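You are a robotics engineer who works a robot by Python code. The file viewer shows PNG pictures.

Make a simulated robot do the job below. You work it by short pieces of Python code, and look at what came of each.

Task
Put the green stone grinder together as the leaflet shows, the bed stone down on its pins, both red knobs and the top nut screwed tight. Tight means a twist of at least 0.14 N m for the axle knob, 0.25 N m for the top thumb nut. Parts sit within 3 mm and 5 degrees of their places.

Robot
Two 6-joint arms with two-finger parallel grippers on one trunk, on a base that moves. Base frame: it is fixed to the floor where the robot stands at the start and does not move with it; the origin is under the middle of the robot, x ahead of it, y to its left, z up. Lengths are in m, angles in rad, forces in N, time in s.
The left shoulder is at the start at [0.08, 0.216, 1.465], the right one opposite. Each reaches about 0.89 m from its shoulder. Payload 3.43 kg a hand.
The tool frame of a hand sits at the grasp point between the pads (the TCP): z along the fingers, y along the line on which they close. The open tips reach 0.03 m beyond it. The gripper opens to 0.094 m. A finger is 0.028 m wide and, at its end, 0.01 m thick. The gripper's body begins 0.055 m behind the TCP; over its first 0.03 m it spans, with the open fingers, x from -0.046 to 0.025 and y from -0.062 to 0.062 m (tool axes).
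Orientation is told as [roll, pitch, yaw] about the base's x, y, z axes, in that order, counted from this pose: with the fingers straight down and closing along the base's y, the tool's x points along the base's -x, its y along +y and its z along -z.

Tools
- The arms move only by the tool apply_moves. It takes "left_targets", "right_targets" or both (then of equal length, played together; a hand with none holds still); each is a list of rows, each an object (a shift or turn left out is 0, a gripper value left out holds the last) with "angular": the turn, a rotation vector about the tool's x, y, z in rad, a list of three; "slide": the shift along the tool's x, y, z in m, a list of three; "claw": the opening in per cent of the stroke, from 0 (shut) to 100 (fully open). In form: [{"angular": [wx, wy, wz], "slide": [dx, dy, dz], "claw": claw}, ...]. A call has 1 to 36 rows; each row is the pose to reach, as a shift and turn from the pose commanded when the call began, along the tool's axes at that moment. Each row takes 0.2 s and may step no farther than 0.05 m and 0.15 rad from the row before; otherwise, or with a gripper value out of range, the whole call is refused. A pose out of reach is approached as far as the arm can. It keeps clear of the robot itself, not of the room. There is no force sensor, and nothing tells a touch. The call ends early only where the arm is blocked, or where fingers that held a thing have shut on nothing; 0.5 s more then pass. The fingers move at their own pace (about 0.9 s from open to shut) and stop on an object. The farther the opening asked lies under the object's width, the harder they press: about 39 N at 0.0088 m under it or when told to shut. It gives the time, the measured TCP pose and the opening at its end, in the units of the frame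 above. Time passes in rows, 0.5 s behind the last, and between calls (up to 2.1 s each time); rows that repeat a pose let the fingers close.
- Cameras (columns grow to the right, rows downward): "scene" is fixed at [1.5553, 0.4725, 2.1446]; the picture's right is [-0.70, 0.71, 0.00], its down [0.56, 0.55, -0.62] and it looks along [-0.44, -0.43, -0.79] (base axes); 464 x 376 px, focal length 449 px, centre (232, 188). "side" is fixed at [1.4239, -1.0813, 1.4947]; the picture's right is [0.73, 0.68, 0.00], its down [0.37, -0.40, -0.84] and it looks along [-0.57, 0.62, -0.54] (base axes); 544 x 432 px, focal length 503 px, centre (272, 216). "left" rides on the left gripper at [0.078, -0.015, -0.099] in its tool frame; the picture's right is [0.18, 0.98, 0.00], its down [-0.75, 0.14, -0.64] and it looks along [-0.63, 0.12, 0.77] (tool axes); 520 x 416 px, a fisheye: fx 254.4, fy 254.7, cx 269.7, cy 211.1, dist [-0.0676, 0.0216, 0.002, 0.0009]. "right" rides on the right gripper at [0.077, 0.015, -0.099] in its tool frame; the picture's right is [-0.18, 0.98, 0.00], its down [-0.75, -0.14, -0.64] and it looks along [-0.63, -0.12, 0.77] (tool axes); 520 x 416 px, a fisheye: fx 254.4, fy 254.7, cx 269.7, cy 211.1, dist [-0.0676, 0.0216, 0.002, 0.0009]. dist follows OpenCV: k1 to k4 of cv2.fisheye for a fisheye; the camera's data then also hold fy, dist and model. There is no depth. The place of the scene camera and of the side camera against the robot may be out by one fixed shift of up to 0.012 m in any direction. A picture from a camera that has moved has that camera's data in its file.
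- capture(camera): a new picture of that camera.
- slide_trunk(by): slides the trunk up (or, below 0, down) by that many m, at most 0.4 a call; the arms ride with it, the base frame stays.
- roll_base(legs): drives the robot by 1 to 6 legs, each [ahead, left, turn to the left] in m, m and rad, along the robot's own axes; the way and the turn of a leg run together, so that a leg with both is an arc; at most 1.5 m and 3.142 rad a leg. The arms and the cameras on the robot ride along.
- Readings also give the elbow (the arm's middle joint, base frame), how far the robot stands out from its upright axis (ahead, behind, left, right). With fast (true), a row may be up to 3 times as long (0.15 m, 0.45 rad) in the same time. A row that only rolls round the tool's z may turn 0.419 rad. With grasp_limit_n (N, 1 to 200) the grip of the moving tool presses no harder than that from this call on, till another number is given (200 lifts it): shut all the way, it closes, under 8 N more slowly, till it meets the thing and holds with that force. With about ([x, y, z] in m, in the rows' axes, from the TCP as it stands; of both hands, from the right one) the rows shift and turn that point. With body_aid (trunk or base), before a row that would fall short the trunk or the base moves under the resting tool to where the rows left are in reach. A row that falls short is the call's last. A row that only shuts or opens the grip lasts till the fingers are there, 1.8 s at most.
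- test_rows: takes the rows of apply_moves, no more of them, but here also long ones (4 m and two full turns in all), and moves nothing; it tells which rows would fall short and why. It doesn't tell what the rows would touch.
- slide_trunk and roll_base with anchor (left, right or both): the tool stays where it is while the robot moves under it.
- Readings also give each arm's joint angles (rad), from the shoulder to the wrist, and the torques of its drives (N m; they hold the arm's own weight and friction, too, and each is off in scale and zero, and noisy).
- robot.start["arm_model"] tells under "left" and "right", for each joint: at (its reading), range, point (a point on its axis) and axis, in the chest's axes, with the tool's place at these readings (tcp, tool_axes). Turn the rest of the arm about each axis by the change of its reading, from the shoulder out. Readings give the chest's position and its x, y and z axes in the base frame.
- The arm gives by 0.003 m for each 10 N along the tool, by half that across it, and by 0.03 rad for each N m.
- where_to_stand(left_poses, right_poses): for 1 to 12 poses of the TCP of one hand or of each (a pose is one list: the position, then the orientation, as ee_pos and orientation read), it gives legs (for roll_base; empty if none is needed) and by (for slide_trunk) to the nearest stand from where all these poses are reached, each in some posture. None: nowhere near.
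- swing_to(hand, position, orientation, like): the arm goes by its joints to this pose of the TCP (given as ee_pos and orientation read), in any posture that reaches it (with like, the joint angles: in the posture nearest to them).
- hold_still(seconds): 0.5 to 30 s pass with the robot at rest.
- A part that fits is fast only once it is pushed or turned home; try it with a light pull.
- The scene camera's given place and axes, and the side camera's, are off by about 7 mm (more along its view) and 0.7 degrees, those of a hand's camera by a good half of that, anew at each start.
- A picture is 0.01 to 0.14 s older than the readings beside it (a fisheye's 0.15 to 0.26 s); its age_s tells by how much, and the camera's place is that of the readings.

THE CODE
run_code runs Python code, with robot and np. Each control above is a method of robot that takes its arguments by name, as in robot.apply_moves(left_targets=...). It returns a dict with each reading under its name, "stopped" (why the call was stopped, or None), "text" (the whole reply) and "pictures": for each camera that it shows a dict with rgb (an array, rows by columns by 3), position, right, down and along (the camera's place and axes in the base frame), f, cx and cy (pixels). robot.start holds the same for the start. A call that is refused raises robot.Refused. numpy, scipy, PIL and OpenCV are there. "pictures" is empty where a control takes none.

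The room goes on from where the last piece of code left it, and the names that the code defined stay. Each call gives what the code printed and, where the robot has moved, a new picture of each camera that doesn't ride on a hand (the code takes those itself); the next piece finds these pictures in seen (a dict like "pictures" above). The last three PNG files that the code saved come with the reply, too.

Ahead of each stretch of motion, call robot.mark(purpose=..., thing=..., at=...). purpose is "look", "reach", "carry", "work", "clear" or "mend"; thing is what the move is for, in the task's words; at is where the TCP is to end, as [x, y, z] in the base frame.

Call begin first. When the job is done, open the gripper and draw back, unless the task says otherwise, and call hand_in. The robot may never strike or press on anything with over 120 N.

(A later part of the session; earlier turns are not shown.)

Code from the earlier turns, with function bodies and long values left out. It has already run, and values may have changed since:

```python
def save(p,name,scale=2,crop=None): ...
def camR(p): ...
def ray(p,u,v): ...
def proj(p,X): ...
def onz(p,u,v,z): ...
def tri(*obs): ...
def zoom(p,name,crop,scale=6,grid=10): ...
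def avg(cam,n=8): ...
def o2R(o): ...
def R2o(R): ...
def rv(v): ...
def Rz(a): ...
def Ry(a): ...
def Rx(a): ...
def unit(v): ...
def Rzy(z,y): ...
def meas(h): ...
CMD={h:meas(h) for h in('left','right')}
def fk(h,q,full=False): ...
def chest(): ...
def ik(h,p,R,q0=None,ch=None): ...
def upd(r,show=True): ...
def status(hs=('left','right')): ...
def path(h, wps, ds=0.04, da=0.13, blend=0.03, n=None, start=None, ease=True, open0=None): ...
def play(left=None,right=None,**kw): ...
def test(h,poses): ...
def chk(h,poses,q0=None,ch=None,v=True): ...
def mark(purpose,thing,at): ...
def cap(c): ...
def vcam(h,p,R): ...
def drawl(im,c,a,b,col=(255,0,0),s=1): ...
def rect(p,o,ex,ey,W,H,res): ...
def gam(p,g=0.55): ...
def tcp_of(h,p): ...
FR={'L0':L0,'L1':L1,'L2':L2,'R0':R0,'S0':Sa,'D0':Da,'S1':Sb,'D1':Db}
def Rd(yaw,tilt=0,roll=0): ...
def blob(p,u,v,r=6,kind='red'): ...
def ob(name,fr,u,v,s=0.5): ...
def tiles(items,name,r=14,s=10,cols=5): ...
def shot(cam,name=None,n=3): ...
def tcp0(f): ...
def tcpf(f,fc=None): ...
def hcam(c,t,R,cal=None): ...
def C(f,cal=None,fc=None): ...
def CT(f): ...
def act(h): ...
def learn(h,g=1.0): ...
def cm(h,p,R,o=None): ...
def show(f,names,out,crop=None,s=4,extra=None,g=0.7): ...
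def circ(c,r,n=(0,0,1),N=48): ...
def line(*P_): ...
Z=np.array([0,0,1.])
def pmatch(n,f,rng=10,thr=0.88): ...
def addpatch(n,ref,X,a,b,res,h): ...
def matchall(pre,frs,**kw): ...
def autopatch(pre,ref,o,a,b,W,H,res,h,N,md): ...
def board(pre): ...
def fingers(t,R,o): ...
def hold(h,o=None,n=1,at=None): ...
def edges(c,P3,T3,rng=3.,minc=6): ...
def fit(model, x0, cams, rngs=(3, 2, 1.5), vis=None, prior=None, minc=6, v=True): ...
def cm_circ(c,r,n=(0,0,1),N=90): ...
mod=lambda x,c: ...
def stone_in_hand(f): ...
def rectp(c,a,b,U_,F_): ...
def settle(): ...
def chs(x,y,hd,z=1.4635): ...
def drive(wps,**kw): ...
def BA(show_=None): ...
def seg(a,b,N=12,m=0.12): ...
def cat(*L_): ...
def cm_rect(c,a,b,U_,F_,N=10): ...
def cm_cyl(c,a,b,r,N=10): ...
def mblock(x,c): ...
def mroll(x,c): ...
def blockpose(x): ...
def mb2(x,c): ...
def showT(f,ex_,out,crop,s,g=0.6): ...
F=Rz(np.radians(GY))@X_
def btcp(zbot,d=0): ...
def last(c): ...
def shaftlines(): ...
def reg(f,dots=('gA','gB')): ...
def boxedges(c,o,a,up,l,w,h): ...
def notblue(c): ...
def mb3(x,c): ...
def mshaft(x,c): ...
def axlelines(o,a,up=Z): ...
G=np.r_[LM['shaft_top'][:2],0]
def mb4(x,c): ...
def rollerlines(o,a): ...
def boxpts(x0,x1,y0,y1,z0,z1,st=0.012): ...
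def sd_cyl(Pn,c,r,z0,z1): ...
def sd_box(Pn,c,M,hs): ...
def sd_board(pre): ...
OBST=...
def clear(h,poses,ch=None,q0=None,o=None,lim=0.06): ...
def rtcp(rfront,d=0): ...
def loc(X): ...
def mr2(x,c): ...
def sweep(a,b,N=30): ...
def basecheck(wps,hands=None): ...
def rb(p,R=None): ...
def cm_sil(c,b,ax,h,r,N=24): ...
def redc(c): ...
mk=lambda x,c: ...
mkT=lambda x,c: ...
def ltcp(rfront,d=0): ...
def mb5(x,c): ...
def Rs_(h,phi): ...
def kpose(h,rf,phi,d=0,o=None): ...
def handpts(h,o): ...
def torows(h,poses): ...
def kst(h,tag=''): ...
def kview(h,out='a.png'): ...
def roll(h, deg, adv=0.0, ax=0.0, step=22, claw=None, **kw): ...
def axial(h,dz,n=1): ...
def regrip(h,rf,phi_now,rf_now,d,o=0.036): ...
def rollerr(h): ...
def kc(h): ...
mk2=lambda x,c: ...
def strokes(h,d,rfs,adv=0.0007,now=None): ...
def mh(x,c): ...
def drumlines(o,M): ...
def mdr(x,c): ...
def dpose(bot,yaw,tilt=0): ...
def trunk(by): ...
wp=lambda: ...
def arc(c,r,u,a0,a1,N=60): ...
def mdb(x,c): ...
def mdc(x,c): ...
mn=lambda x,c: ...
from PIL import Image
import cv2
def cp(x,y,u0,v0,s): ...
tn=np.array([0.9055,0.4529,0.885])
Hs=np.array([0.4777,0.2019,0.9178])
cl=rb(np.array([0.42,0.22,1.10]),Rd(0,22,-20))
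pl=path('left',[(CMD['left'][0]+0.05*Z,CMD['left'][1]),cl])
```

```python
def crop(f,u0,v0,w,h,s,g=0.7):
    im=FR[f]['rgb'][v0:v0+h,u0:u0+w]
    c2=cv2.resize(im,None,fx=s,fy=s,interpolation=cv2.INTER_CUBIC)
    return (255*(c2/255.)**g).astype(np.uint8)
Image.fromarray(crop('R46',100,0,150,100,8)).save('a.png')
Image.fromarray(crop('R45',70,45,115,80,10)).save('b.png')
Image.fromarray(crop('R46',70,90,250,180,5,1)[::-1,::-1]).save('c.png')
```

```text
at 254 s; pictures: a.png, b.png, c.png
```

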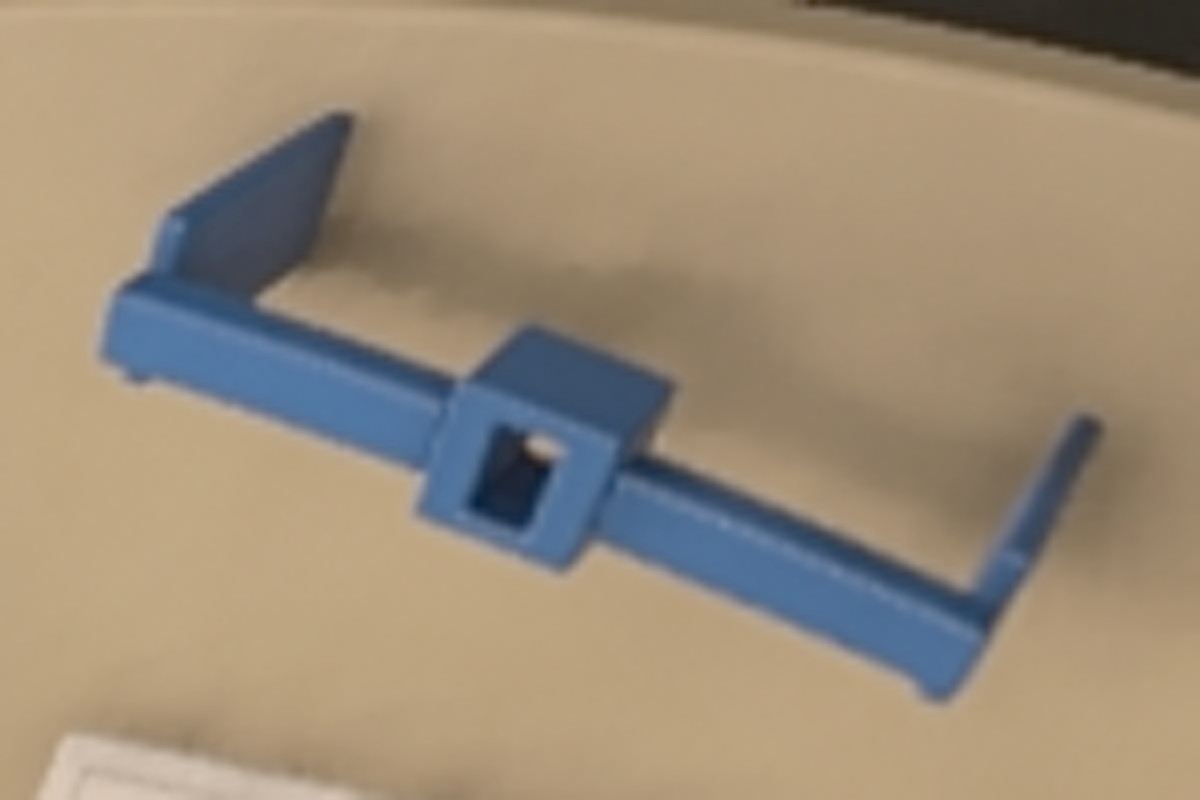

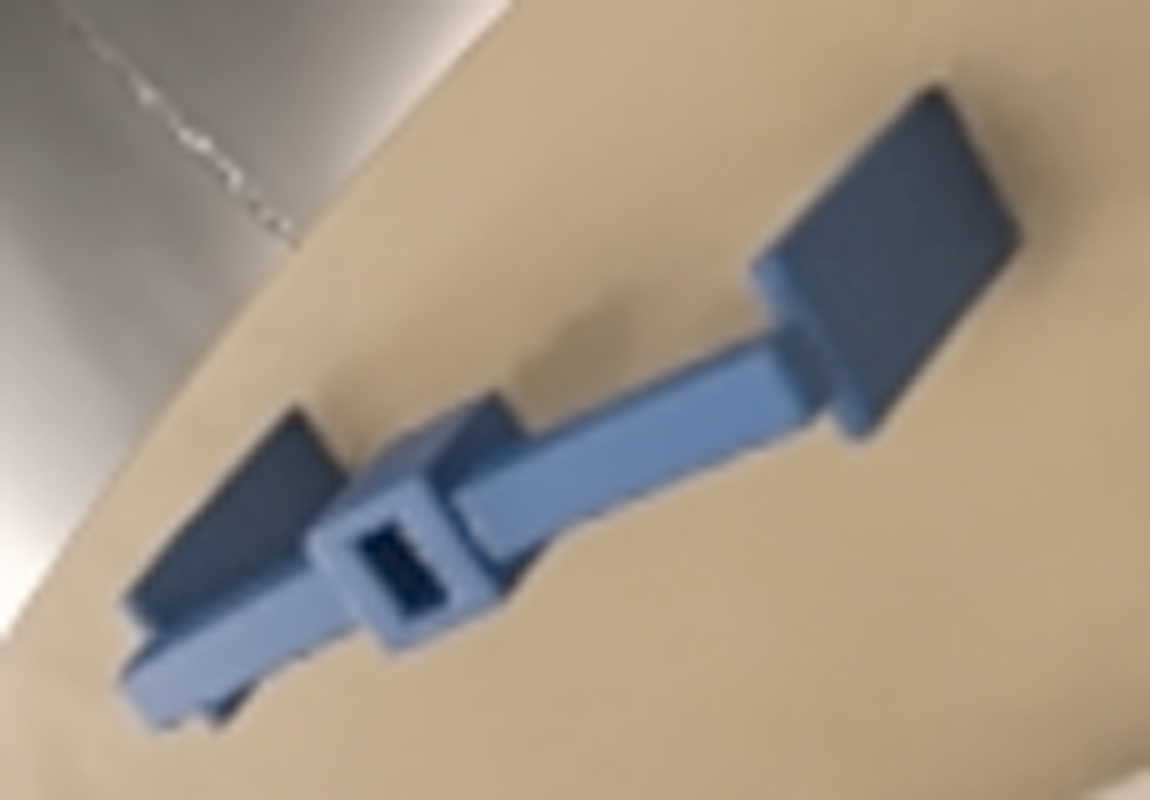

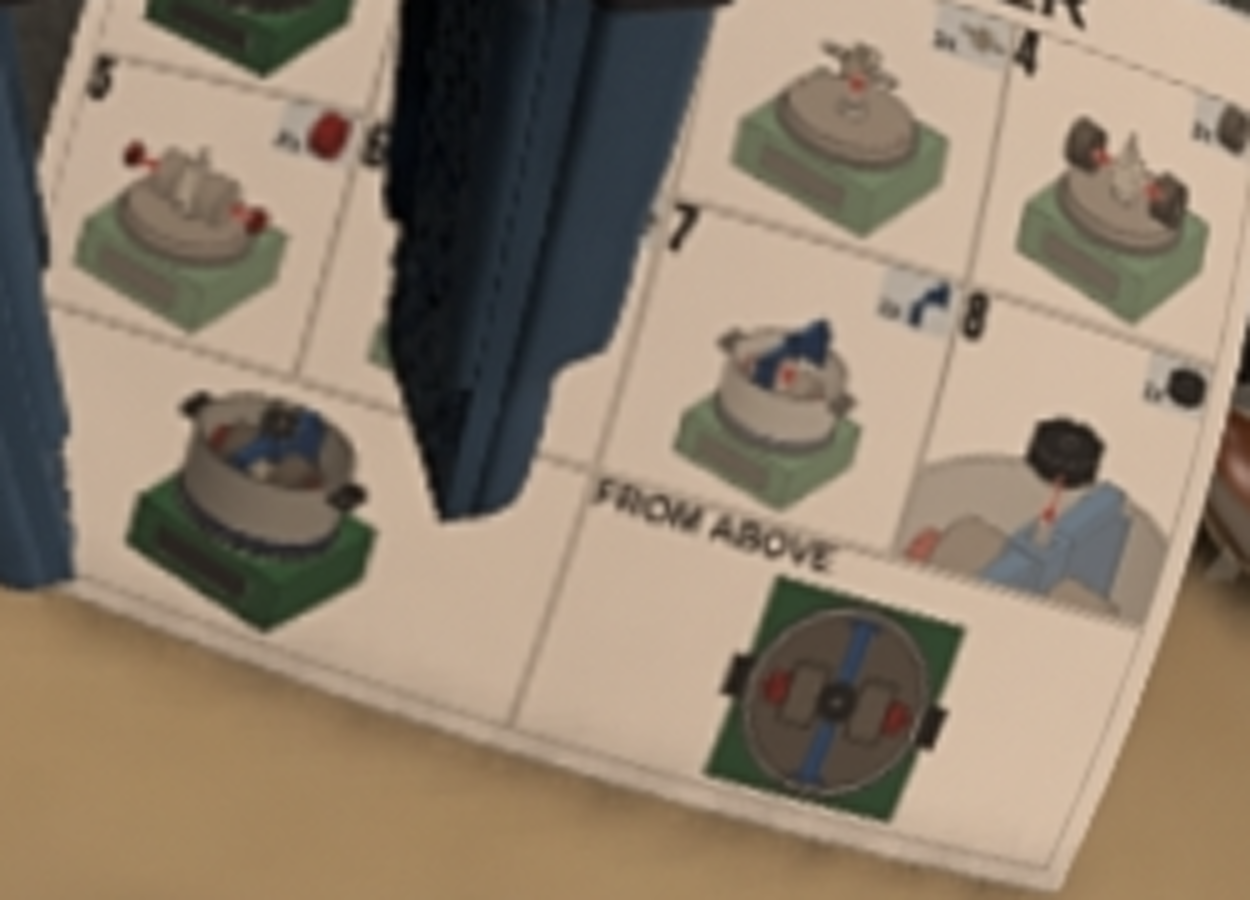

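```python
from scipy.optimize import least_squares
# x: cx,cy,ztop,yaw,ha,hb,hh,L,bw,bdz,Lo,Li,wb,zbt,H, offx,offy
def spts(x):
    cx,cy,zt,yaw,ha,hb,hh,L,bw,bdz,Lo,Li,wb,zbt,H=x[:15]
    a=np.array([np.cos(yaw),np.sin(yaw),0]); b=np.array([np.sin(yaw),-np.cos(yaw),0]); o=np.array([cx,cy,zt])
    P=lambda i,j,k:o+i*a+j*b-k*Z
    o46=[(P(-ha,-hb,0),467,380),(P(ha,-hb,0),620,440),(P(ha,hb,0),562,573),(P(-ha,hb,0),413,513),(P(-ha,-hb,hh),528,322),(P(ha,-hb,hh),677,383),
         (P(-L,-bw,bdz),118,293),(P(-L,bw,bdz),99,357),(P(L,-bw,bdz),990,633),(P(L,bw,bdz),950,698),
         (P(-Lo,-wb,H),335,110),(P(-Li,-wb,H),355,115),(P(-Lo,-wb,zbt),165,213),(P(-Li,-wb,zbt),185,218),(P(Li,-wb,H),1078,412),(P(Lo,-wb,H),1103,421),(P(Li,-wb,zbt),1005,550),(P(Lo,-wb,zbt),1030,560),(P(-Li,wb,H),312,255)]
    o45=[(P(-ha,-hb,0),305,535),(P(ha,-hb,0),415,475),(P(ha,hb,0),500,598),(P(-ha,hb,0),390,657),(P(ha,-hb,hh),497,390),(P(L,-bw,bdz),762,345),(P(L,bw,bdz),808,420),(P(-L,-bw,bdz),118,682),(P(-L,bw,bdz),158,730),
         (P(Lo,-wb,H),940,82),(P(Lo,wb,H),1022,238),(P(Lo,wb,zbt),868,438),(P(Lo,-wb,zbt),772,258),(P(-Li,-wb,H),298,405)]
    return o46,o45
c46,c45=C('R46'),C('R45')
def res(x):
    o46,o45=spts(x); r=[]
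    for P,u,v in o46: r+=list(proj(c46,P)[0]-cp(u,v,100,0,8))
    for P,u,v in o45: r+=list(proj(c45,P+np.array([x[15],x[16],0]))[0]-cp(u,v,70,45,10))
    r+=[x[15]/0.004,x[16]/0.004,(x[2]-x[14]-0.851)/0.001]
    return np.array(r)
x0=[0.4777,0.2019,0.9178,np.radians(78),0.011,0.013,0.02,0.072,0.006,0.001,0.07,0.066,0.016,0.01,0.067,0,0]
s=least_squares(res,x0,x_scale=0.01); XS=s.x
print(np.round(s.x[:3],4),np.degrees(s.x[3]),dict(zip('ha,hb,hh,L,bw,bdz,Lo,Li,wb,zbt,H,ox,oy'.split(','),np.round(s.x[4:]*1e3,1))),np.sqrt(np.mean(s.fun**2)))
Hs=XS[:3]; ya=XS[3]; a_=np.array([np.cos(ya),np.sin(ya),0]); b_=np.array([np.sin(ya),-np.cos(ya),0])
for u,v in [(497,420),(567,447),(527,532),(465,510)]:
    P=onz(c46,*cp(u,v,100,0,8),Hs[2])-Hs; print(np.round([P@a_*1e3,P@b_*1e3],1))
```

```text
[0.4772 0.2033 0.9175] 75.949635911044 {'ha': np.float64(12.9), 'hb': np.float64(12.4), 'hh': np.float64(22.3), 'L': np.float64(74.5), 'bw': np.float64(6.3), 'bdz': np.float64(2.4), 'Lo': np.float64(74.6), 'Li': np.float64(70.4), 'wb': np.float64(15.0), 'zbt': np.float64(12.4), 'H': np.float64(66.5), 'ox': np.float64(0.9), 'oy': np.float64(-0.7)} 0.24403997803295222
[-5.8 -8.2]
[ 5.9 -8.2]
[5.1 8.1]
[-5.5  8.5]
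at 254 s; pictures: none, as the robot has not moved
```

```python
gs_=Hs+0.036*a_; gs_[2]=0.932; Rs=Rd(np.degrees(ya))
pr=path('right',[(gs_+0.04*Z,Rs,0.035)])
clear('right',pr); t=test('right',pr); print(t)
mark('reach','scraper',gs_)
r=play(right=pr); settle(); shot('right'); status('right')
Image.fromarray(crop(last('R'),130,0,280,260,4)).save('a.png')
```

```text
right 8 maxerr 0.0 qmin [-0.15 -0.11  0.    1.64  0.   -1.83 -1.55] qmax [ 0.05  0.13  0.    2.27  0.08 -1.77 -0.59] qend [ 0.05  0.13  0.    1.64  0.   -1.77 -1.55] maxstep 0.16
  clearances {'scraper': (0.022, 'fin', 7)}
every row is in reach
R47 tcp [0.4861 0.238  0.9715] o [ 0.0007 -0.0006  1.3264] err mm [ 0.2 -0.3 -0.5] rot [0.0008 0.0006 0.0009]
right p [0.4866 0.2378 0.9727] o [0.002, 0.0, 1.325] open 0.0345 | err mm [ 0.7 -0.4  0.7] rot [ 0.     0.002 -0.001]
   q [0.045, 0.138, 0.0, 1.632, 0.0, -1.773, -1.545] tau [-0.07, 11.07, -0.06, 6.4, -0.01, 0.06, 0.01]
t 257.1 base [0.0454, 0.5515, -0.174] chest [0.0509, 0.5523, 1.5042]
at 257 s; pictures: scene, side, a.png
```

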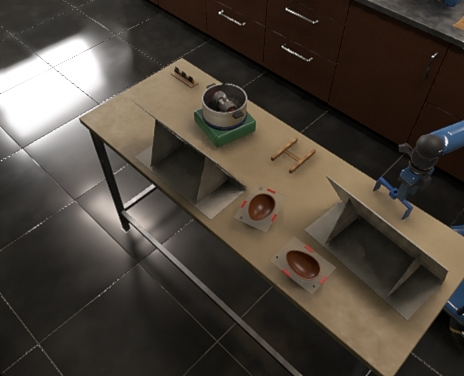

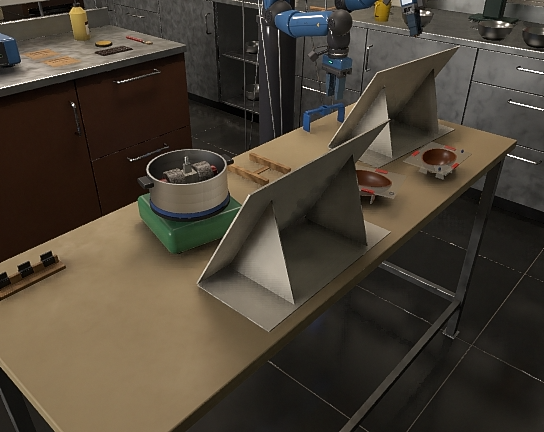

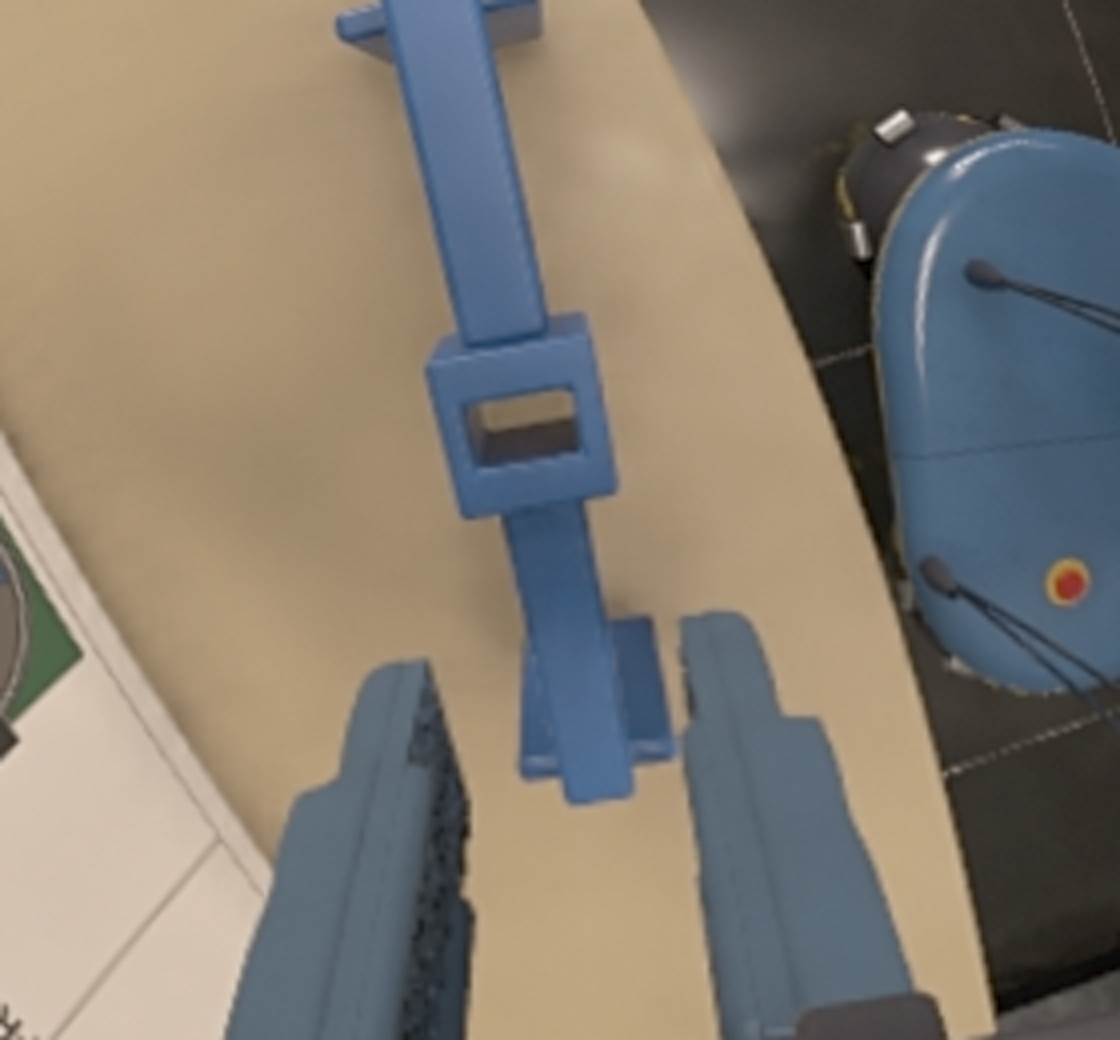

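```python
def boxl(o,ax,lo,hi):
    L=[]
    for k in range(3):
        i,j=[m for m in range(3) if m!=k]
        for u in (lo[i],hi[i]):
            for v in (lo[j],hi[j]):
                t=np.linspace(lo[k],hi[k],12)
                L.append(o+u*ax[i]+v*ax[j]+t[:,None]*ax[k])
    return L
def scrl(o,a,b,z):
    ax=[a,b,z]
    return (boxl(o,ax,(-.0129,-.0124,-.0223),(.0129,.0124,0))+boxl(o,ax,(-.0052,-.0082,-.0223),(.0052,.0082,0))+boxl(o,ax,(.0129,-.0062,-.0124),(.0745,.0062,-.0024))+boxl(o,ax,(-.0745,-.0062,-.0124),(-.0129,.0062,-.0024))
      +boxl(o,ax,(.0705,-.015,-.0665),(.0745,.015,-.0124))+boxl(o,ax,(-.0745,-.015,-.0665),(-.0705,.015,-.0124)))
def ov(f,c,lines,u0,v0,w,h,s,col=(255,255,0),g=0.7,im=None):
    im=crop(f,u0,v0,w,h,s,g).copy() if im is None else im
    for l in lines:
        uv=proj(c,l); q=((uv-[u0,v0]+.5)*s-.5)
        cv2.polylines(im,[np.round(q*16).astype(np.int32)],False,col,1,cv2.LINE_AA,4)
    return im
Image.fromarray(ov('R47',C('R47'),scrl(Hs,a_,b_,Z),190,0,140,210,5)).save('a.png')
```

```text
at 257 s; pictures: a.png
```

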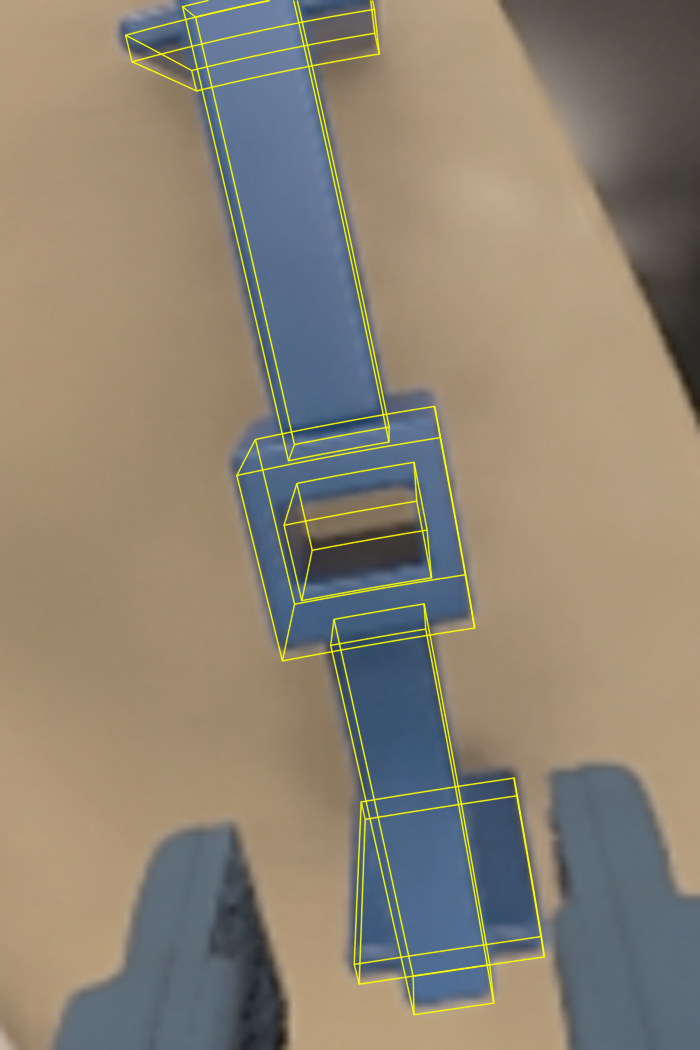

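```python
gs_=gs_-0.0015*a_+0.0005*b_
pr=path('right',[(gs_,Rs,0.028)],ds=0.015)
pr=pr+hold('right',0.0,1,at=pr[-1])
mark('reach','scraper',gs_)
r=play(right=pr); settle(); shot('right'); status('right')
Image.fromarray(ov(last('R'),C(last('R')),scrl(Hs-0.002*a_+0.0005*b_,a_,b_,Z),170,0,170,250,4)).save('a.png')
# plan the work stand
Rp=Rd(-13.1); gp=np.array([G[0],G[1],0])+0.036*F; 
for st in [(0.08,-0.365,-13),(0.06,-0.365,-13),(0.08,-0.42,-13),(0.05,-0.36,-13)]:
    ch=chs(*st,1.504); print(st)
    for z in (1.11,1.09,1.028): print('  R',z,ik('right',gp+z*Z,Rp,ch=ch))
    for z in (1.085,1.064,1.047): print('  L',z,ik('left',np.array([G[0],G[1],z]),Rd(60),ch=ch))
```

```text
R48 tcp [0.4854 0.2384 0.9304] o [0.0048 0.0008 1.326 ] err mm [-0.6  1.8 -1.6] rot [0.0004 0.0048 0.0004]
right p [0.4868 0.2369 0.9317] o [0.005, 0.0, 1.327] open 0.0126 | err mm [ 0.7  0.2 -0.3] rot [0.001 0.005 0.001]
   q [0.049, 0.138, 0.0, 1.506, 0.0, -1.649, -1.548] tau [-0.11, 10.83, -0.16, 6.46, 0.02, 0.05, -0.03]
t 259.2 base [0.0454, 0.5515, -0.174] chest [0.0509, 0.5523, 1.5042]
(0.08, -0.365, -13)
  R 1.11 (array([-0.3979,  0.6511,  0.    ,  1.2773,  0.    , -1.9286,  0.3996]), 6.029001511597465e-11)
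  R 1.09 (array([-0.3979,  0.6375,  0.    ,  1.2376,  0.    , -1.8753,  0.3996]), 8.030318029055528e-11)
  R 1.028 (array([-0.3979,  0.6167,  0.    ,  1.0792, -0.    , -1.6961,  0.3996]), 3.655576107558568e-10)
  L 1.085 (array([-0.4203,  0.5324,  0.    ,  1.4047,  0.0001, -1.9371,  1.6944]), 1.2979682045305432e-08)
  L 1.064 (array([-0.4203,  0.5186,  0.    ,  1.3606,  0.0001, -1.8793,  1.6944]), 1.8198176764122227e-08)
  L 1.047 (array([-0.4203,  0.5099,  0.    ,  1.3212,  0.0001, -1.8311,  1.6944]), 5.298730486053992e-15)
(0.06, -0.365, -13)
  R 1.11 (array([-0.392 ,  0.7139,  0.    ,  1.1628,  0.    , -1.8769,  0.3938]), 1.1549845112555124e-09)
  R 1.09 (array([-0.392 ,  0.7027,  0.    ,  1.1199, -0.    , -1.8228,  0.3937]), 1.4875908533752198e-09)
  R 1.028 (array([-0.392 ,  0.6926,  0.    ,  0.9438, -0.    , -1.6367,  0.3937]), 6.953764180128623e-09)
  L 1.085 (array([-0.398 ,  0.5796,  0.    ,  1.3238,  0.0001, -1.9034,  1.6721]), 3.2033238998364433e-14)
  L 1.064 (array([-0.398 ,  0.5674,  0.    ,  1.2779,  0.0001, -1.8453,  1.6721]), 6.701471207150607e-14)
  L 1.047 (array([-0.398 ,  0.5601,  0.    ,  1.2367,  0.0001, -1.7968,  1.6721]), 1.6213676502262423e-13)
(0.08, -0.42, -13)
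  R 1.11 (array([-0.4929,  0.6885,  0.    ,  1.2095,  0.    , -1.8981,  0.4946]), 2.5298100553261456e-09)
  R 1.09 (array([-0.4929,  0.6763,  0.    ,  1.168 ,  0.    , -1.8445,  0.4946]), 4.002370609745554e-09)
  R 1.028 (array([-0.4929,  0.6615,  0.    ,  1.    ,  0.    , -1.6617,  0.4946]), 1.040196593664713e-14)
  L 1.085 (array([-0.3314,  0.4458,  0.    ,  1.5485,  0.0001, -1.9943,  1.6055]), 1.039775290285497e-09)
  L 1.064 (array([-0.3314,  0.4294,  0.    ,  1.5065,  0.0001, -1.936 ,  1.6055]), 2.831971317547012e-10)
  L 1.047 (array([-0.3314,  0.4185,  0.    ,  1.4693,  0.0001, -1.8878,  1.6055]), 5.080118787430437e-10)
(0.05, -0.36, -13)
  R 1.11 (array([-0.3808,  0.7448,  0.    ,  1.1054, -0.    , -1.8504,  0.3826]), 3.596424920636457e-09)
  R 1.09 (array([-0.3808,  0.735 ,  0.    ,  1.0605, -0.    , -1.7957,  0.3826]), 4.41847489652213e-09)
  R 1.028 (array([-0.3809,  0.7317,  0.    ,  0.8723, -0.    , -1.6042,  0.3826]), 1.062308439580537e-14)
  L 1.085 (array([-0.3948,  0.6133,  0.    ,  1.2649,  0.0001, -1.8782,  1.6689]), 3.312273080351419e-13)
  L 1.064 (array([-0.3948,  0.6024,  0.    ,  1.2174,  0.0001, -1.8198,  1.6689]), 7.013554774955386e-13)
  L 1.047 (array([-0.3948,  0.5963,  0.    ,  1.1745,  0.0001, -1.7708,  1.6689]), 1.5799848519371214e-12)
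at 259 s; pictures: scene, side, a.png
```

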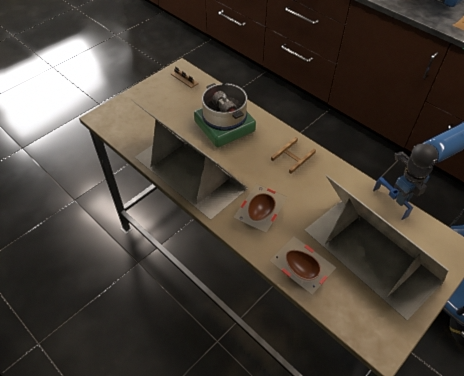

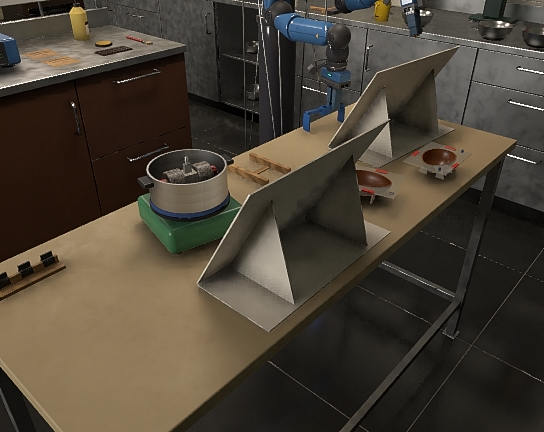

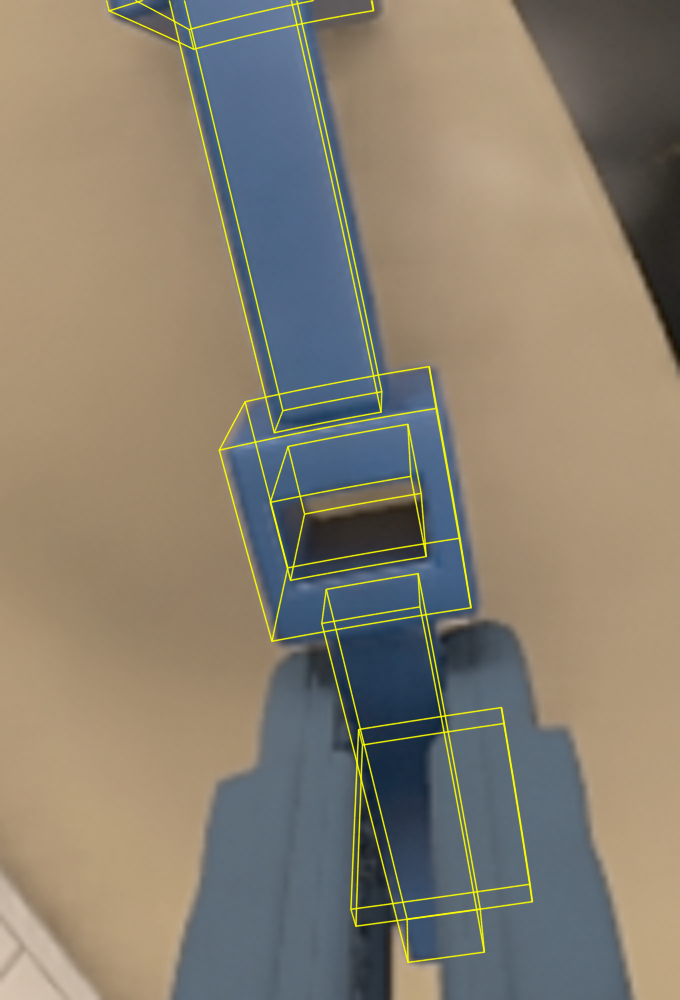

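```python
OBST.pop('scraper',None)
cr=rb(np.array([0.44,-0.13,1.125]),Rd(10,18,10))
pr=path('right',[(CMD['right'][0]+0.06*Z,CMD['right'][1]),cr])
clear('right',pr); print(test('right',pr))
basecheck([(0.075,-0.365,-13)],hands={'right':cr,'left':CMD['left'][:2]})
SC=np.array([[x,y,z] for x in (-0.04,0.111) for y in (-.015,.015) for z in (0.0145,0.081)])
for q in pr: 
    W=q[0]+SC@q[1].T; print(np.round(W.min(0),3),np.round(W.max(0),3))
```

```text
right 15 maxerr 0.0 qmin [-0.24 -0.    0.    1.57 -0.02 -1.96 -1.55] qmax [ 0.05  0.14  0.    2.28  0.09 -1.71  0.23] qend [-0.24 -0.    0.    2.28 -0.02 -1.96  0.23] maxstep 0.15
  clearances {}
every row is in reach
leg gap 0.089 ymax 0.91 {}
[0.445 0.125 0.87 ] [0.51  0.279 0.936]
[0.444 0.127 0.903] [0.51  0.281 0.969]
[0.432 0.136 0.918] [0.513 0.289 0.988]
[0.418 0.149 0.926] [0.517 0.299 1.   ]
[0.406 0.163 0.934] [0.519 0.308 1.012]
[0.395 0.179 0.942] [0.522 0.316 1.024]
[0.385 0.196 0.949] [0.523 0.323 1.036]
[0.376 0.214 0.958] [0.525 0.33  1.048]
[0.369 0.234 0.966] [0.525 0.335 1.06 ]
[0.364 0.254 0.974] [0.525 0.34  1.071]
[0.36  0.275 0.983] [0.525 0.344 1.083]
[0.358 0.297 0.991] [0.523 0.348 1.095]
[0.357 0.319 1.   ] [0.521 0.351 1.106]
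[0.355 0.324 1.009] [0.521 0.371 1.118]
[0.354 0.326 1.013] [0.521 0.381 1.124]
at 259 s; pictures: scene, side
```

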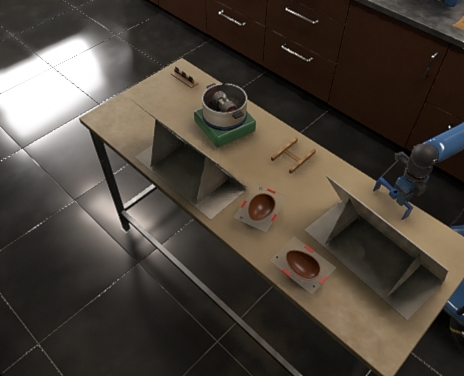

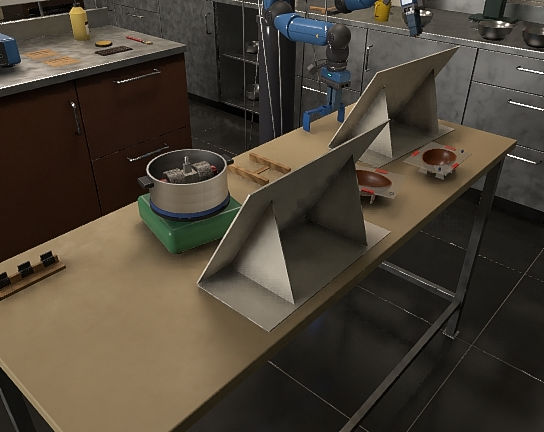

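```python
mark('carry','scraper',gp+1.028*Z)
r=play(right=pr); status('right')
r=drive([(0.075,-0.365,-13)]); settle()
shot('right'); shot('left'); status('right'); status('left')
Image.fromarray(np.hstack([FR[last('L')]['rgb'],FR[last('R')]['rgb']])).save('a.png')
```

```text
right p [0.4578 0.3482 1.1252] o [0.057, -0.313, -0.189] open 0.0126 | err mm [1.5 0.9 0.2] rot [-0.    -0.004 -0.006]
   q [-0.244, -0.002, 0.0, 2.278, -0.024, -1.96, 0.237] tau [-0.26, 7.45, 0.08, 5.82, -0.06, 0.41, -0.02]
t 262.7 base [0.0454, 0.5515, -0.174] chest [0.051, 0.5524, 1.5042]
legs [[0.212, -0.892, -0.053]]
R49 tcp [ 0.4781 -0.5833  1.1252] o [ 0.0578 -0.3105 -0.2404] err mm [0.4 2.8 0.4] rot [-0.0022  0.      0.0009]
L36 tcp [ 0.5418 -0.24    1.0993] o [-0.1316 -0.3612  0.1415] err mm [ 0.3  1.3 -0.5] rot [-0.0017  0.0016 -0.0001]
right p [ 0.479  -0.5852  1.1254] o [0.057, -0.311, -0.241] open 0.0126 | err mm [1.3 0.9 0.6] rot [-0.003 -0.     0.   ]
   q [-0.244, 0.0, 0.0, 2.278, -0.024, -1.962, 0.236] tau [-0.09, 7.93, -0.04, 5.91, 0.08, 0.35, -0.01]
t 267.8 base [0.0859, -0.3551, -0.228] chest [0.0825, -0.3583, 1.5057]
left p [ 0.5418 -0.2396  1.0991] o [-0.136, -0.361, 0.14] open 0.0364 | err mm [ 0.3  1.7 -0.7] rot [-0.006  0.001 -0.003]
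   q [0.01, -0.157, 0.0, 2.328, 0.002, -1.787, 0.335] tau [-2.2, 5.72, -1.32, 7.76, -0.02, 0.54, 0.07]
t 267.8 base [0.0859, -0.3551, -0.228] chest [0.0825, -0.3583, 1.5057]
at 268 s; pictures: scene, side, a.png
```

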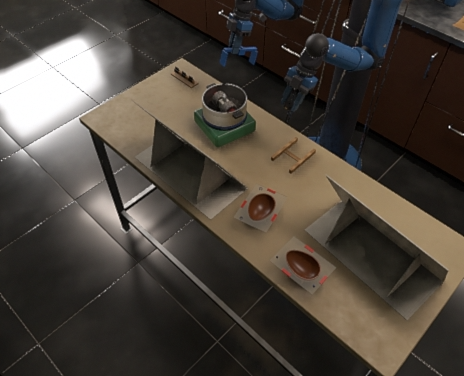

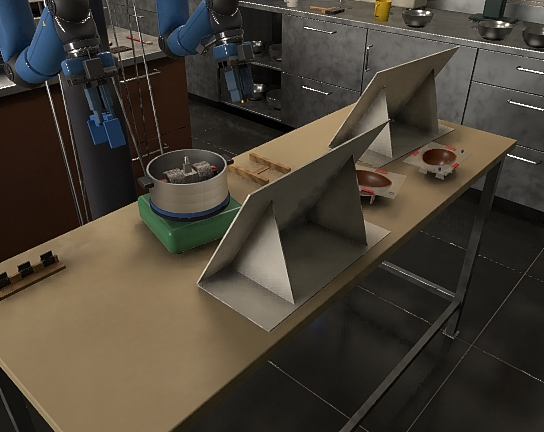

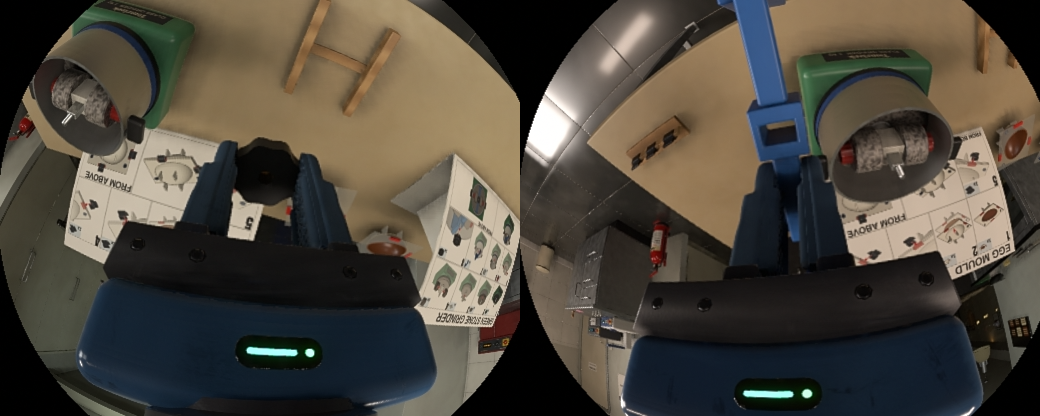

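```python
sl=shaftlines()
drl=[np.array([[G[0]+0.083*np.cos(t),G[1]+0.083*np.sin(t),1.007] for t in np.linspace(0,2*np.pi,60)])]
Image.fromarray(ov('R49',C('R49'),sl+drl,295,90,145,125,7)).save('a.png')
Image.fromarray(ov('L36',C('L36'),sl+drl,25,45,125,115,7)).save('b.png')
Image.fromarray(crop('R49',215,85,90,85,11)).save('c.png')
```

```text
at 268 s; pictures: a.png, b.png, c.png
```

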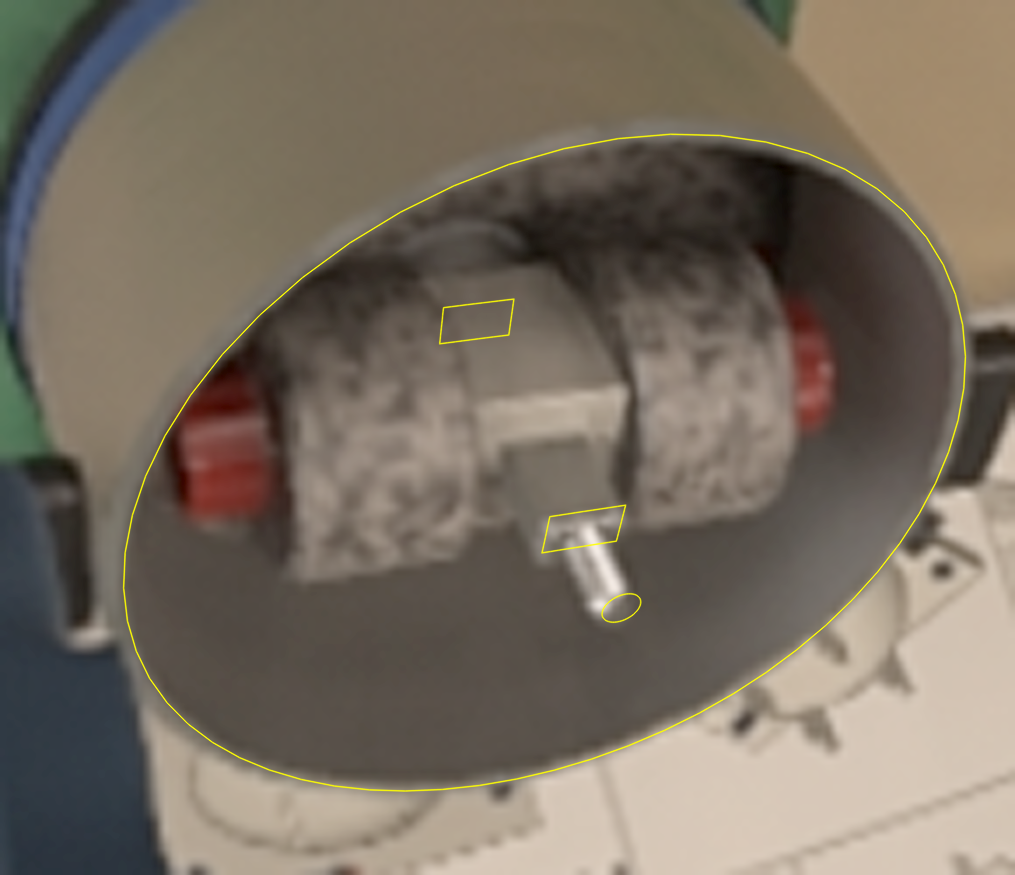

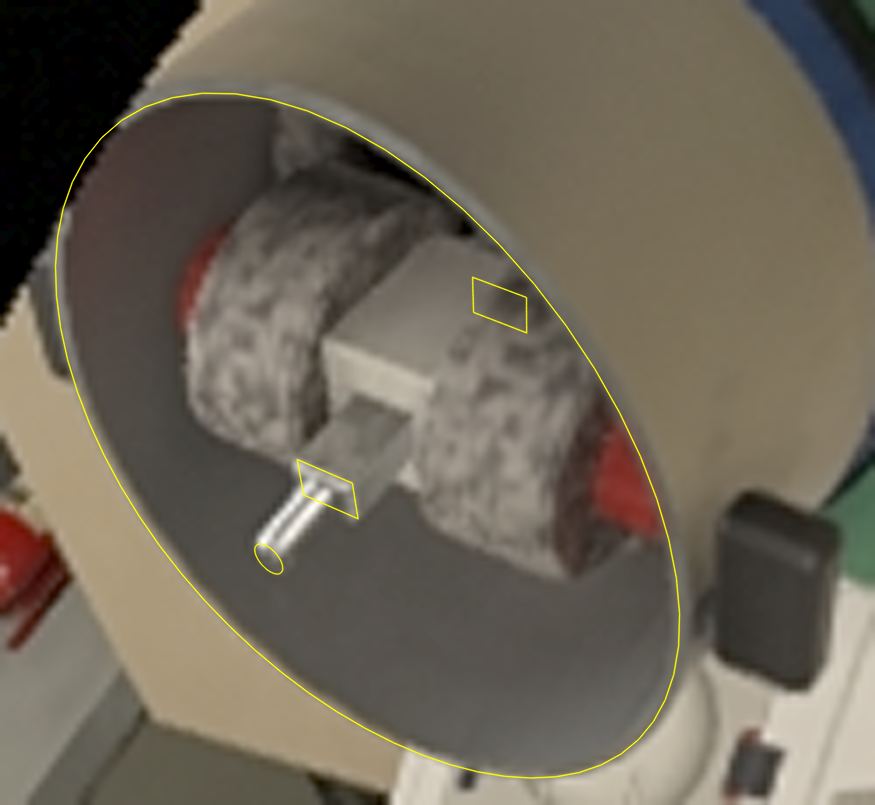

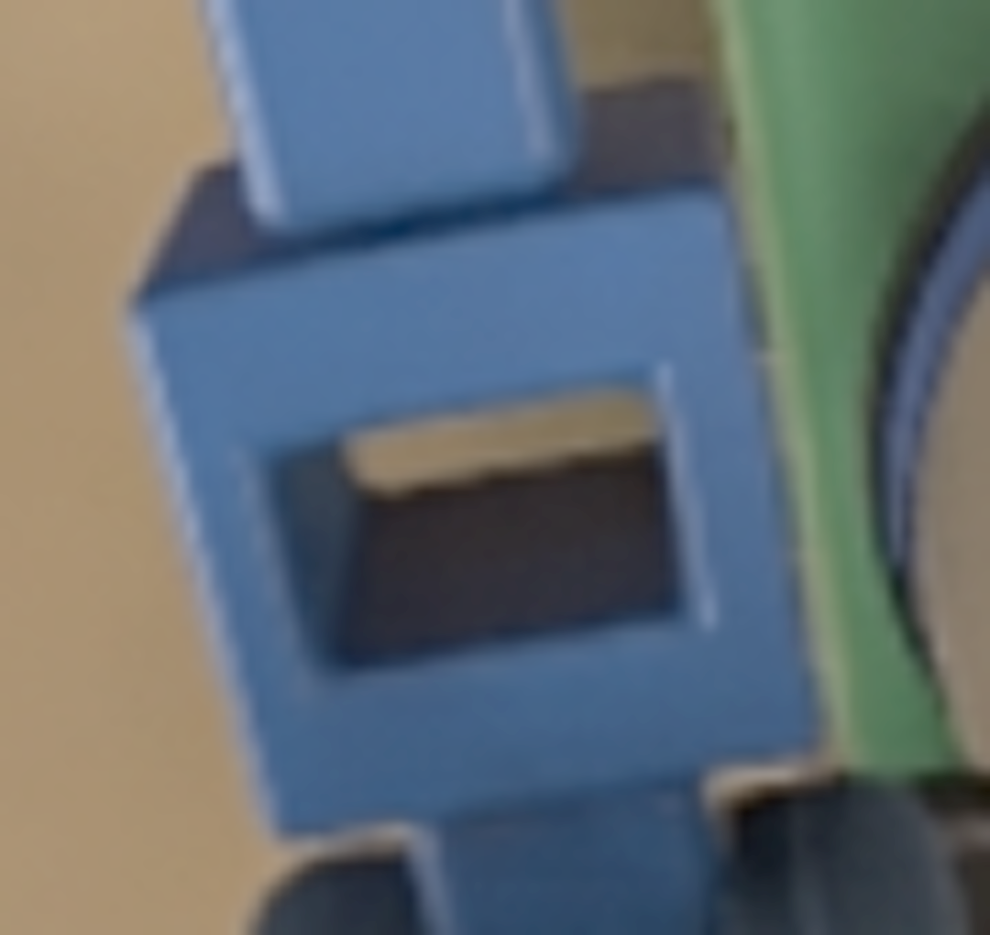

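```python
from scipy.spatial.transform import Rotation as Rot
ct=CT('R49')
ha,hb,hh=.0129,.0124,.0223
def inh(x):
    R=Rot.from_rotvec(x[3:6]).as_matrix()
    return x[:3],R@np.array([-1,0,0.]),R@np.array([0,-1,0.]),R@np.array([0,0,-1.])
def res(x):
    o,a,b,z=inh(x); sa,sb,ha,hb=x[6:10]
    P=lambda i,j,k:o+i*a+j*b-k*z
    O=[(P(-ha,hb,0),127,300),(P(-ha,-hb,0),730,185),(P(ha,-hb,0),828,752),(P(ha,hb,0),272,840),(P(-ha,hb,hh),200,165),(P(-ha,-hb,hh),703,75),
       (P(-sa,sb,0),258,452),(P(-sa,-sb,0),655,378),(P(sa,-sb,0),695,618),(P(sa,sb,0),322,678),(P(sa,sb,hh),368,500)]
    r=[]
    for Q,u,v in O: r+=list((proj(ct,Q)[0]-cp(u,v,215,85,11))/0.4)
    r+=[(x[2]-0.0138)/0.0008,x[3]/0.01,x[4]/0.01,x[5]/0.01,(ha-.0129)/.0004,(hb-.0124)/.0004]
    return np.array(r)
s=least_squares(res,[0.036,0,0.014,0,0,0,.0052,.0082,.0129,.0124],x_scale=0.01); XH=s.x
print(np.round(s.x*1e3,2),np.sqrt(np.mean(s.fun**2)))
cR,cL=C('R49'),C('L36')
for nm,a,b in [('tip',(610,608),(272,548)),('blk',(480,403),(328,340)),('rectbase',(503,442),(358,392)),('thrbase',(582,530),(326,486))]:
    P,e=tri((cR,*cp(*a,295,90,7)),(cL,*cp(*b,25,45,7))); print(nm,np.round(P,4),loc(P),np.round(e,4))
Image.fromarray(ov('R49',ct,scrl(*inh(XH)),170,0,170,250,4)).save('a.png')
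```

```text
[36.86  0.53 13.56 -4.87 -3.83  0.43  5.64  8.3  13.33 12.5 ] 0.8170291843888113
tip [ 0.6262 -0.4912  1.026 ] [ 0.2 -1.2 52.4] [0.0008 0.0008]
blk [ 0.6076 -0.5007  0.991 ] [-15.8 -14.7  17.3] [0.0001 0.0001]
rectbase [ 0.6204 -0.4973  0.9902] [-4.1 -8.4 16.6] [0.0001 0.0001]
thrbase [ 0.6253 -0.49    1.01  ] [-0.9 -0.2 36.3] [0.0003 0.0003]
at 268 s; pictures: a.png
```

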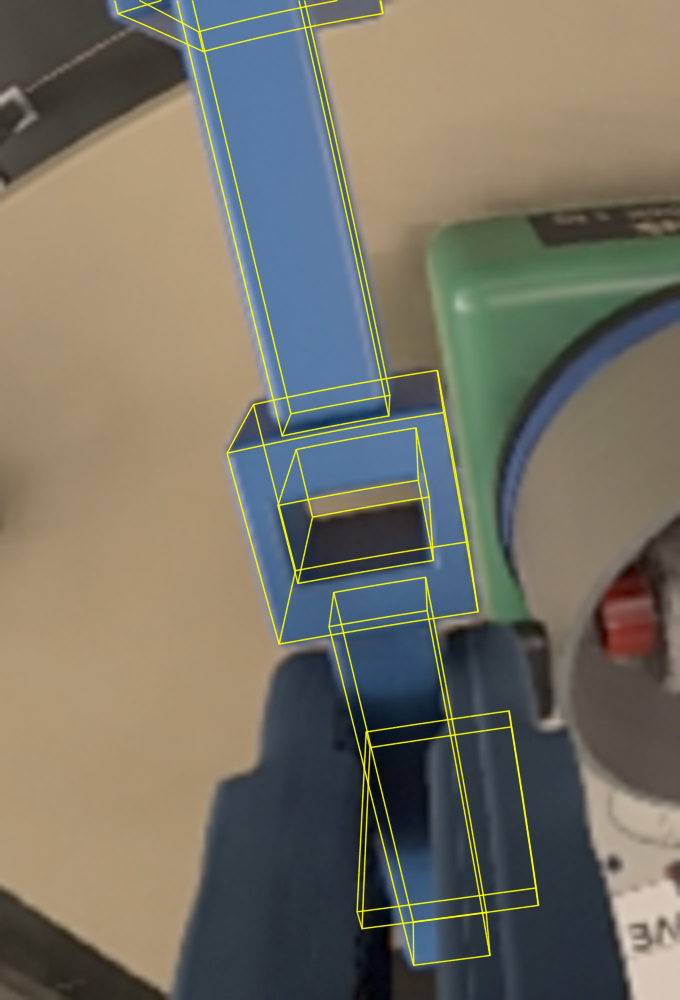

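```python
SH=np.array([0.6258,-0.4906,0]); HUB=np.array([0.0369,0.0005,0.0136])
Rp=Rd(-13.1)
def tcp_for(zb,R=Rp): return SH+zb*Z-R@(HUB+np.array([0,0,0.0223]))
pr=path('right',[(tcp_for(1.085)-0.01*F,Rp),(tcp_for(1.06),Rp),(tcp_for(1.036),Rp)],ds=0.03,blend=0.015)
clear('right',pr); print(test('right',pr))
for q in pr:
    W=q[0]+SC[1::2]@q[1].T; print(np.round(np.hypot(*(W[:,:2]-SH[:2]).T),3),np.round(W[:,2],3))
```

```text
right 10 maxerr 0.0053 qmin [-0.39  0.04  0.    1.21 -0.03 -2.01  0.25] qmax [-0.26  0.63  0.    2.23 -0.   -1.83  0.39] qend [-0.38  0.62  0.    1.21 -0.   -1.83  0.39] maxstep 0.16
  clearances {'shaft': (0.02, 'fin', 9), 'rollers': (0.043, 'fin', 9), 'drum': (0.035, 'fin', 9)}
right hand would fall short: row 3, 4, 5, 6 (row 3: joint 5 at its end (1 is at the shoulder); short by 0.009 m and 0.017 rad; another posture of the arm reaches the last pose; with body_aid the robot looks for a place from which the rows are in reach)
[0.139 0.111 0.233 0.218] [1.058 1.059 1.015 1.016]
[0.117 0.088 0.211 0.197] [1.055 1.056 1.018 1.019]
[0.096 0.066 0.188 0.175] [1.052 1.053 1.021 1.022]
[0.078 0.048 0.165 0.154] [1.049 1.05  1.025 1.026]
[0.064 0.037 0.143 0.133] [1.046 1.047 1.029 1.03 ]
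[0.058 0.041 0.12  0.113] [1.044 1.044 1.033 1.033]
[0.062 0.056 0.099 0.095] [1.041 1.041 1.037 1.037]
[0.072 0.072 0.082 0.082] [1.03 1.03 1.03 1.03]
[0.078 0.078 0.076 0.076] [1.005 1.005 1.005 1.005]
[0.078 0.078 0.076 0.076] [0.991 0.991 0.991 0.991]
at 268 s; pictures: scene, side
```

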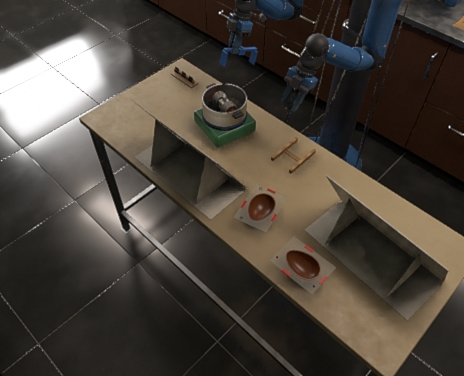

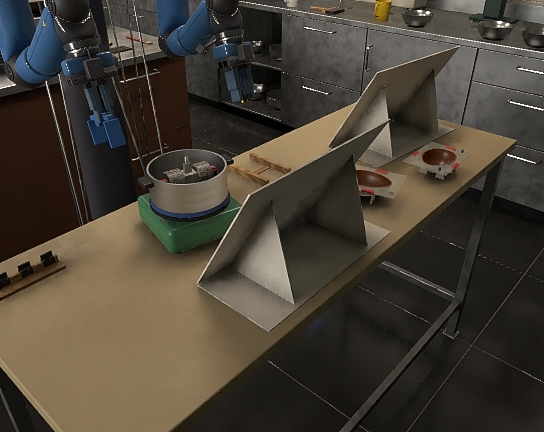

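```python
pr=path('right',[(np.array([0.585,-0.533,1.122]),Rd(-3,11,10)),(tcp_for(1.078),Rp),(tcp_for(1.036),Rp)],ds=0.02,blend=0.01)
clear('right',pr); t=test('right',pr); print(t)
for q in pr[-7:]:
    W=q[0]+SC[1::2]@q[1].T; print(np.round(np.hypot(*(W[:,:2]-SH[:2]).T),3),np.round(W[:,2],3))
if 'every row' in t:
    mark('carry','scraper',tcp_for(0.991))
    r=play(right=pr); settle(); shot('right'); shot('left'); status('right')
    Image.fromarray(crop(last('R'),170,30,190,200,5)).save('a.png')
    Image.fromarray(crop(last('L'),15,55,125,115,8)).save('b.png')
```

```text
right 14 maxerr 0.0 qmin [-0.38  0.02  0.    1.21 -0.04 -1.99  0.24] qmax [-0.25  0.64  0.    2.24 -0.   -1.83  0.39] qend [-0.38  0.62  0.    1.21 -0.   -1.83  0.39] maxstep 0.13
  clearances {'shaft': (0.02, 'fin', 13), 'rollers': (0.043, 'fin', 13), 'drum': (0.035, 'fin', 13)}
every row is in reach
[0.063 0.043 0.122 0.113] [1.045 1.046 1.024 1.025]
[0.064 0.051 0.108 0.101] [1.041 1.042 1.026 1.027]
[0.068 0.062 0.093 0.089] [1.037 1.038 1.029 1.029]
[0.075 0.074 0.08  0.079] [1.033 1.033 1.031 1.031]
[0.078 0.078 0.076 0.076] [1.019 1.019 1.019 1.019]
[0.078 0.078 0.076 0.076] [1. 1. 1. 1.]
[0.078 0.078 0.076 0.076] [0.991 0.991 0.991 0.991]
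R50 tcp [ 0.6593 -0.4998  1.0724] o [-0.0002 -0.0014 -0.2275] err mm [-2.3 -0.4  0.5] rot [-0.0005 -0.0013  0.0011]
L37 tcp [ 0.5418 -0.2401  1.0993] o [-0.1313 -0.3611  0.1415] err mm [ 0.3  1.2 -0.5] rot [-0.0015  0.0017  0.    ]
right p [ 0.6616 -0.4998  1.0725] o [0.0, -0.001, -0.228] open 0.0126 | err mm [-0.  -0.3  0.6] rot [-0.    -0.001  0.001]
   q [-0.386, 0.614, 0.0, 1.223, 0.0, -1.836, 0.384] tau [-0.32, 18.5, -0.07, 6.51, 0.01, 0.01, -0.02]
t 272.2 base [0.0859, -0.3552, -0.228] chest [0.0825, -0.3583, 1.5057]
at 272 s; pictures: scene, side, a.png, b.png
```

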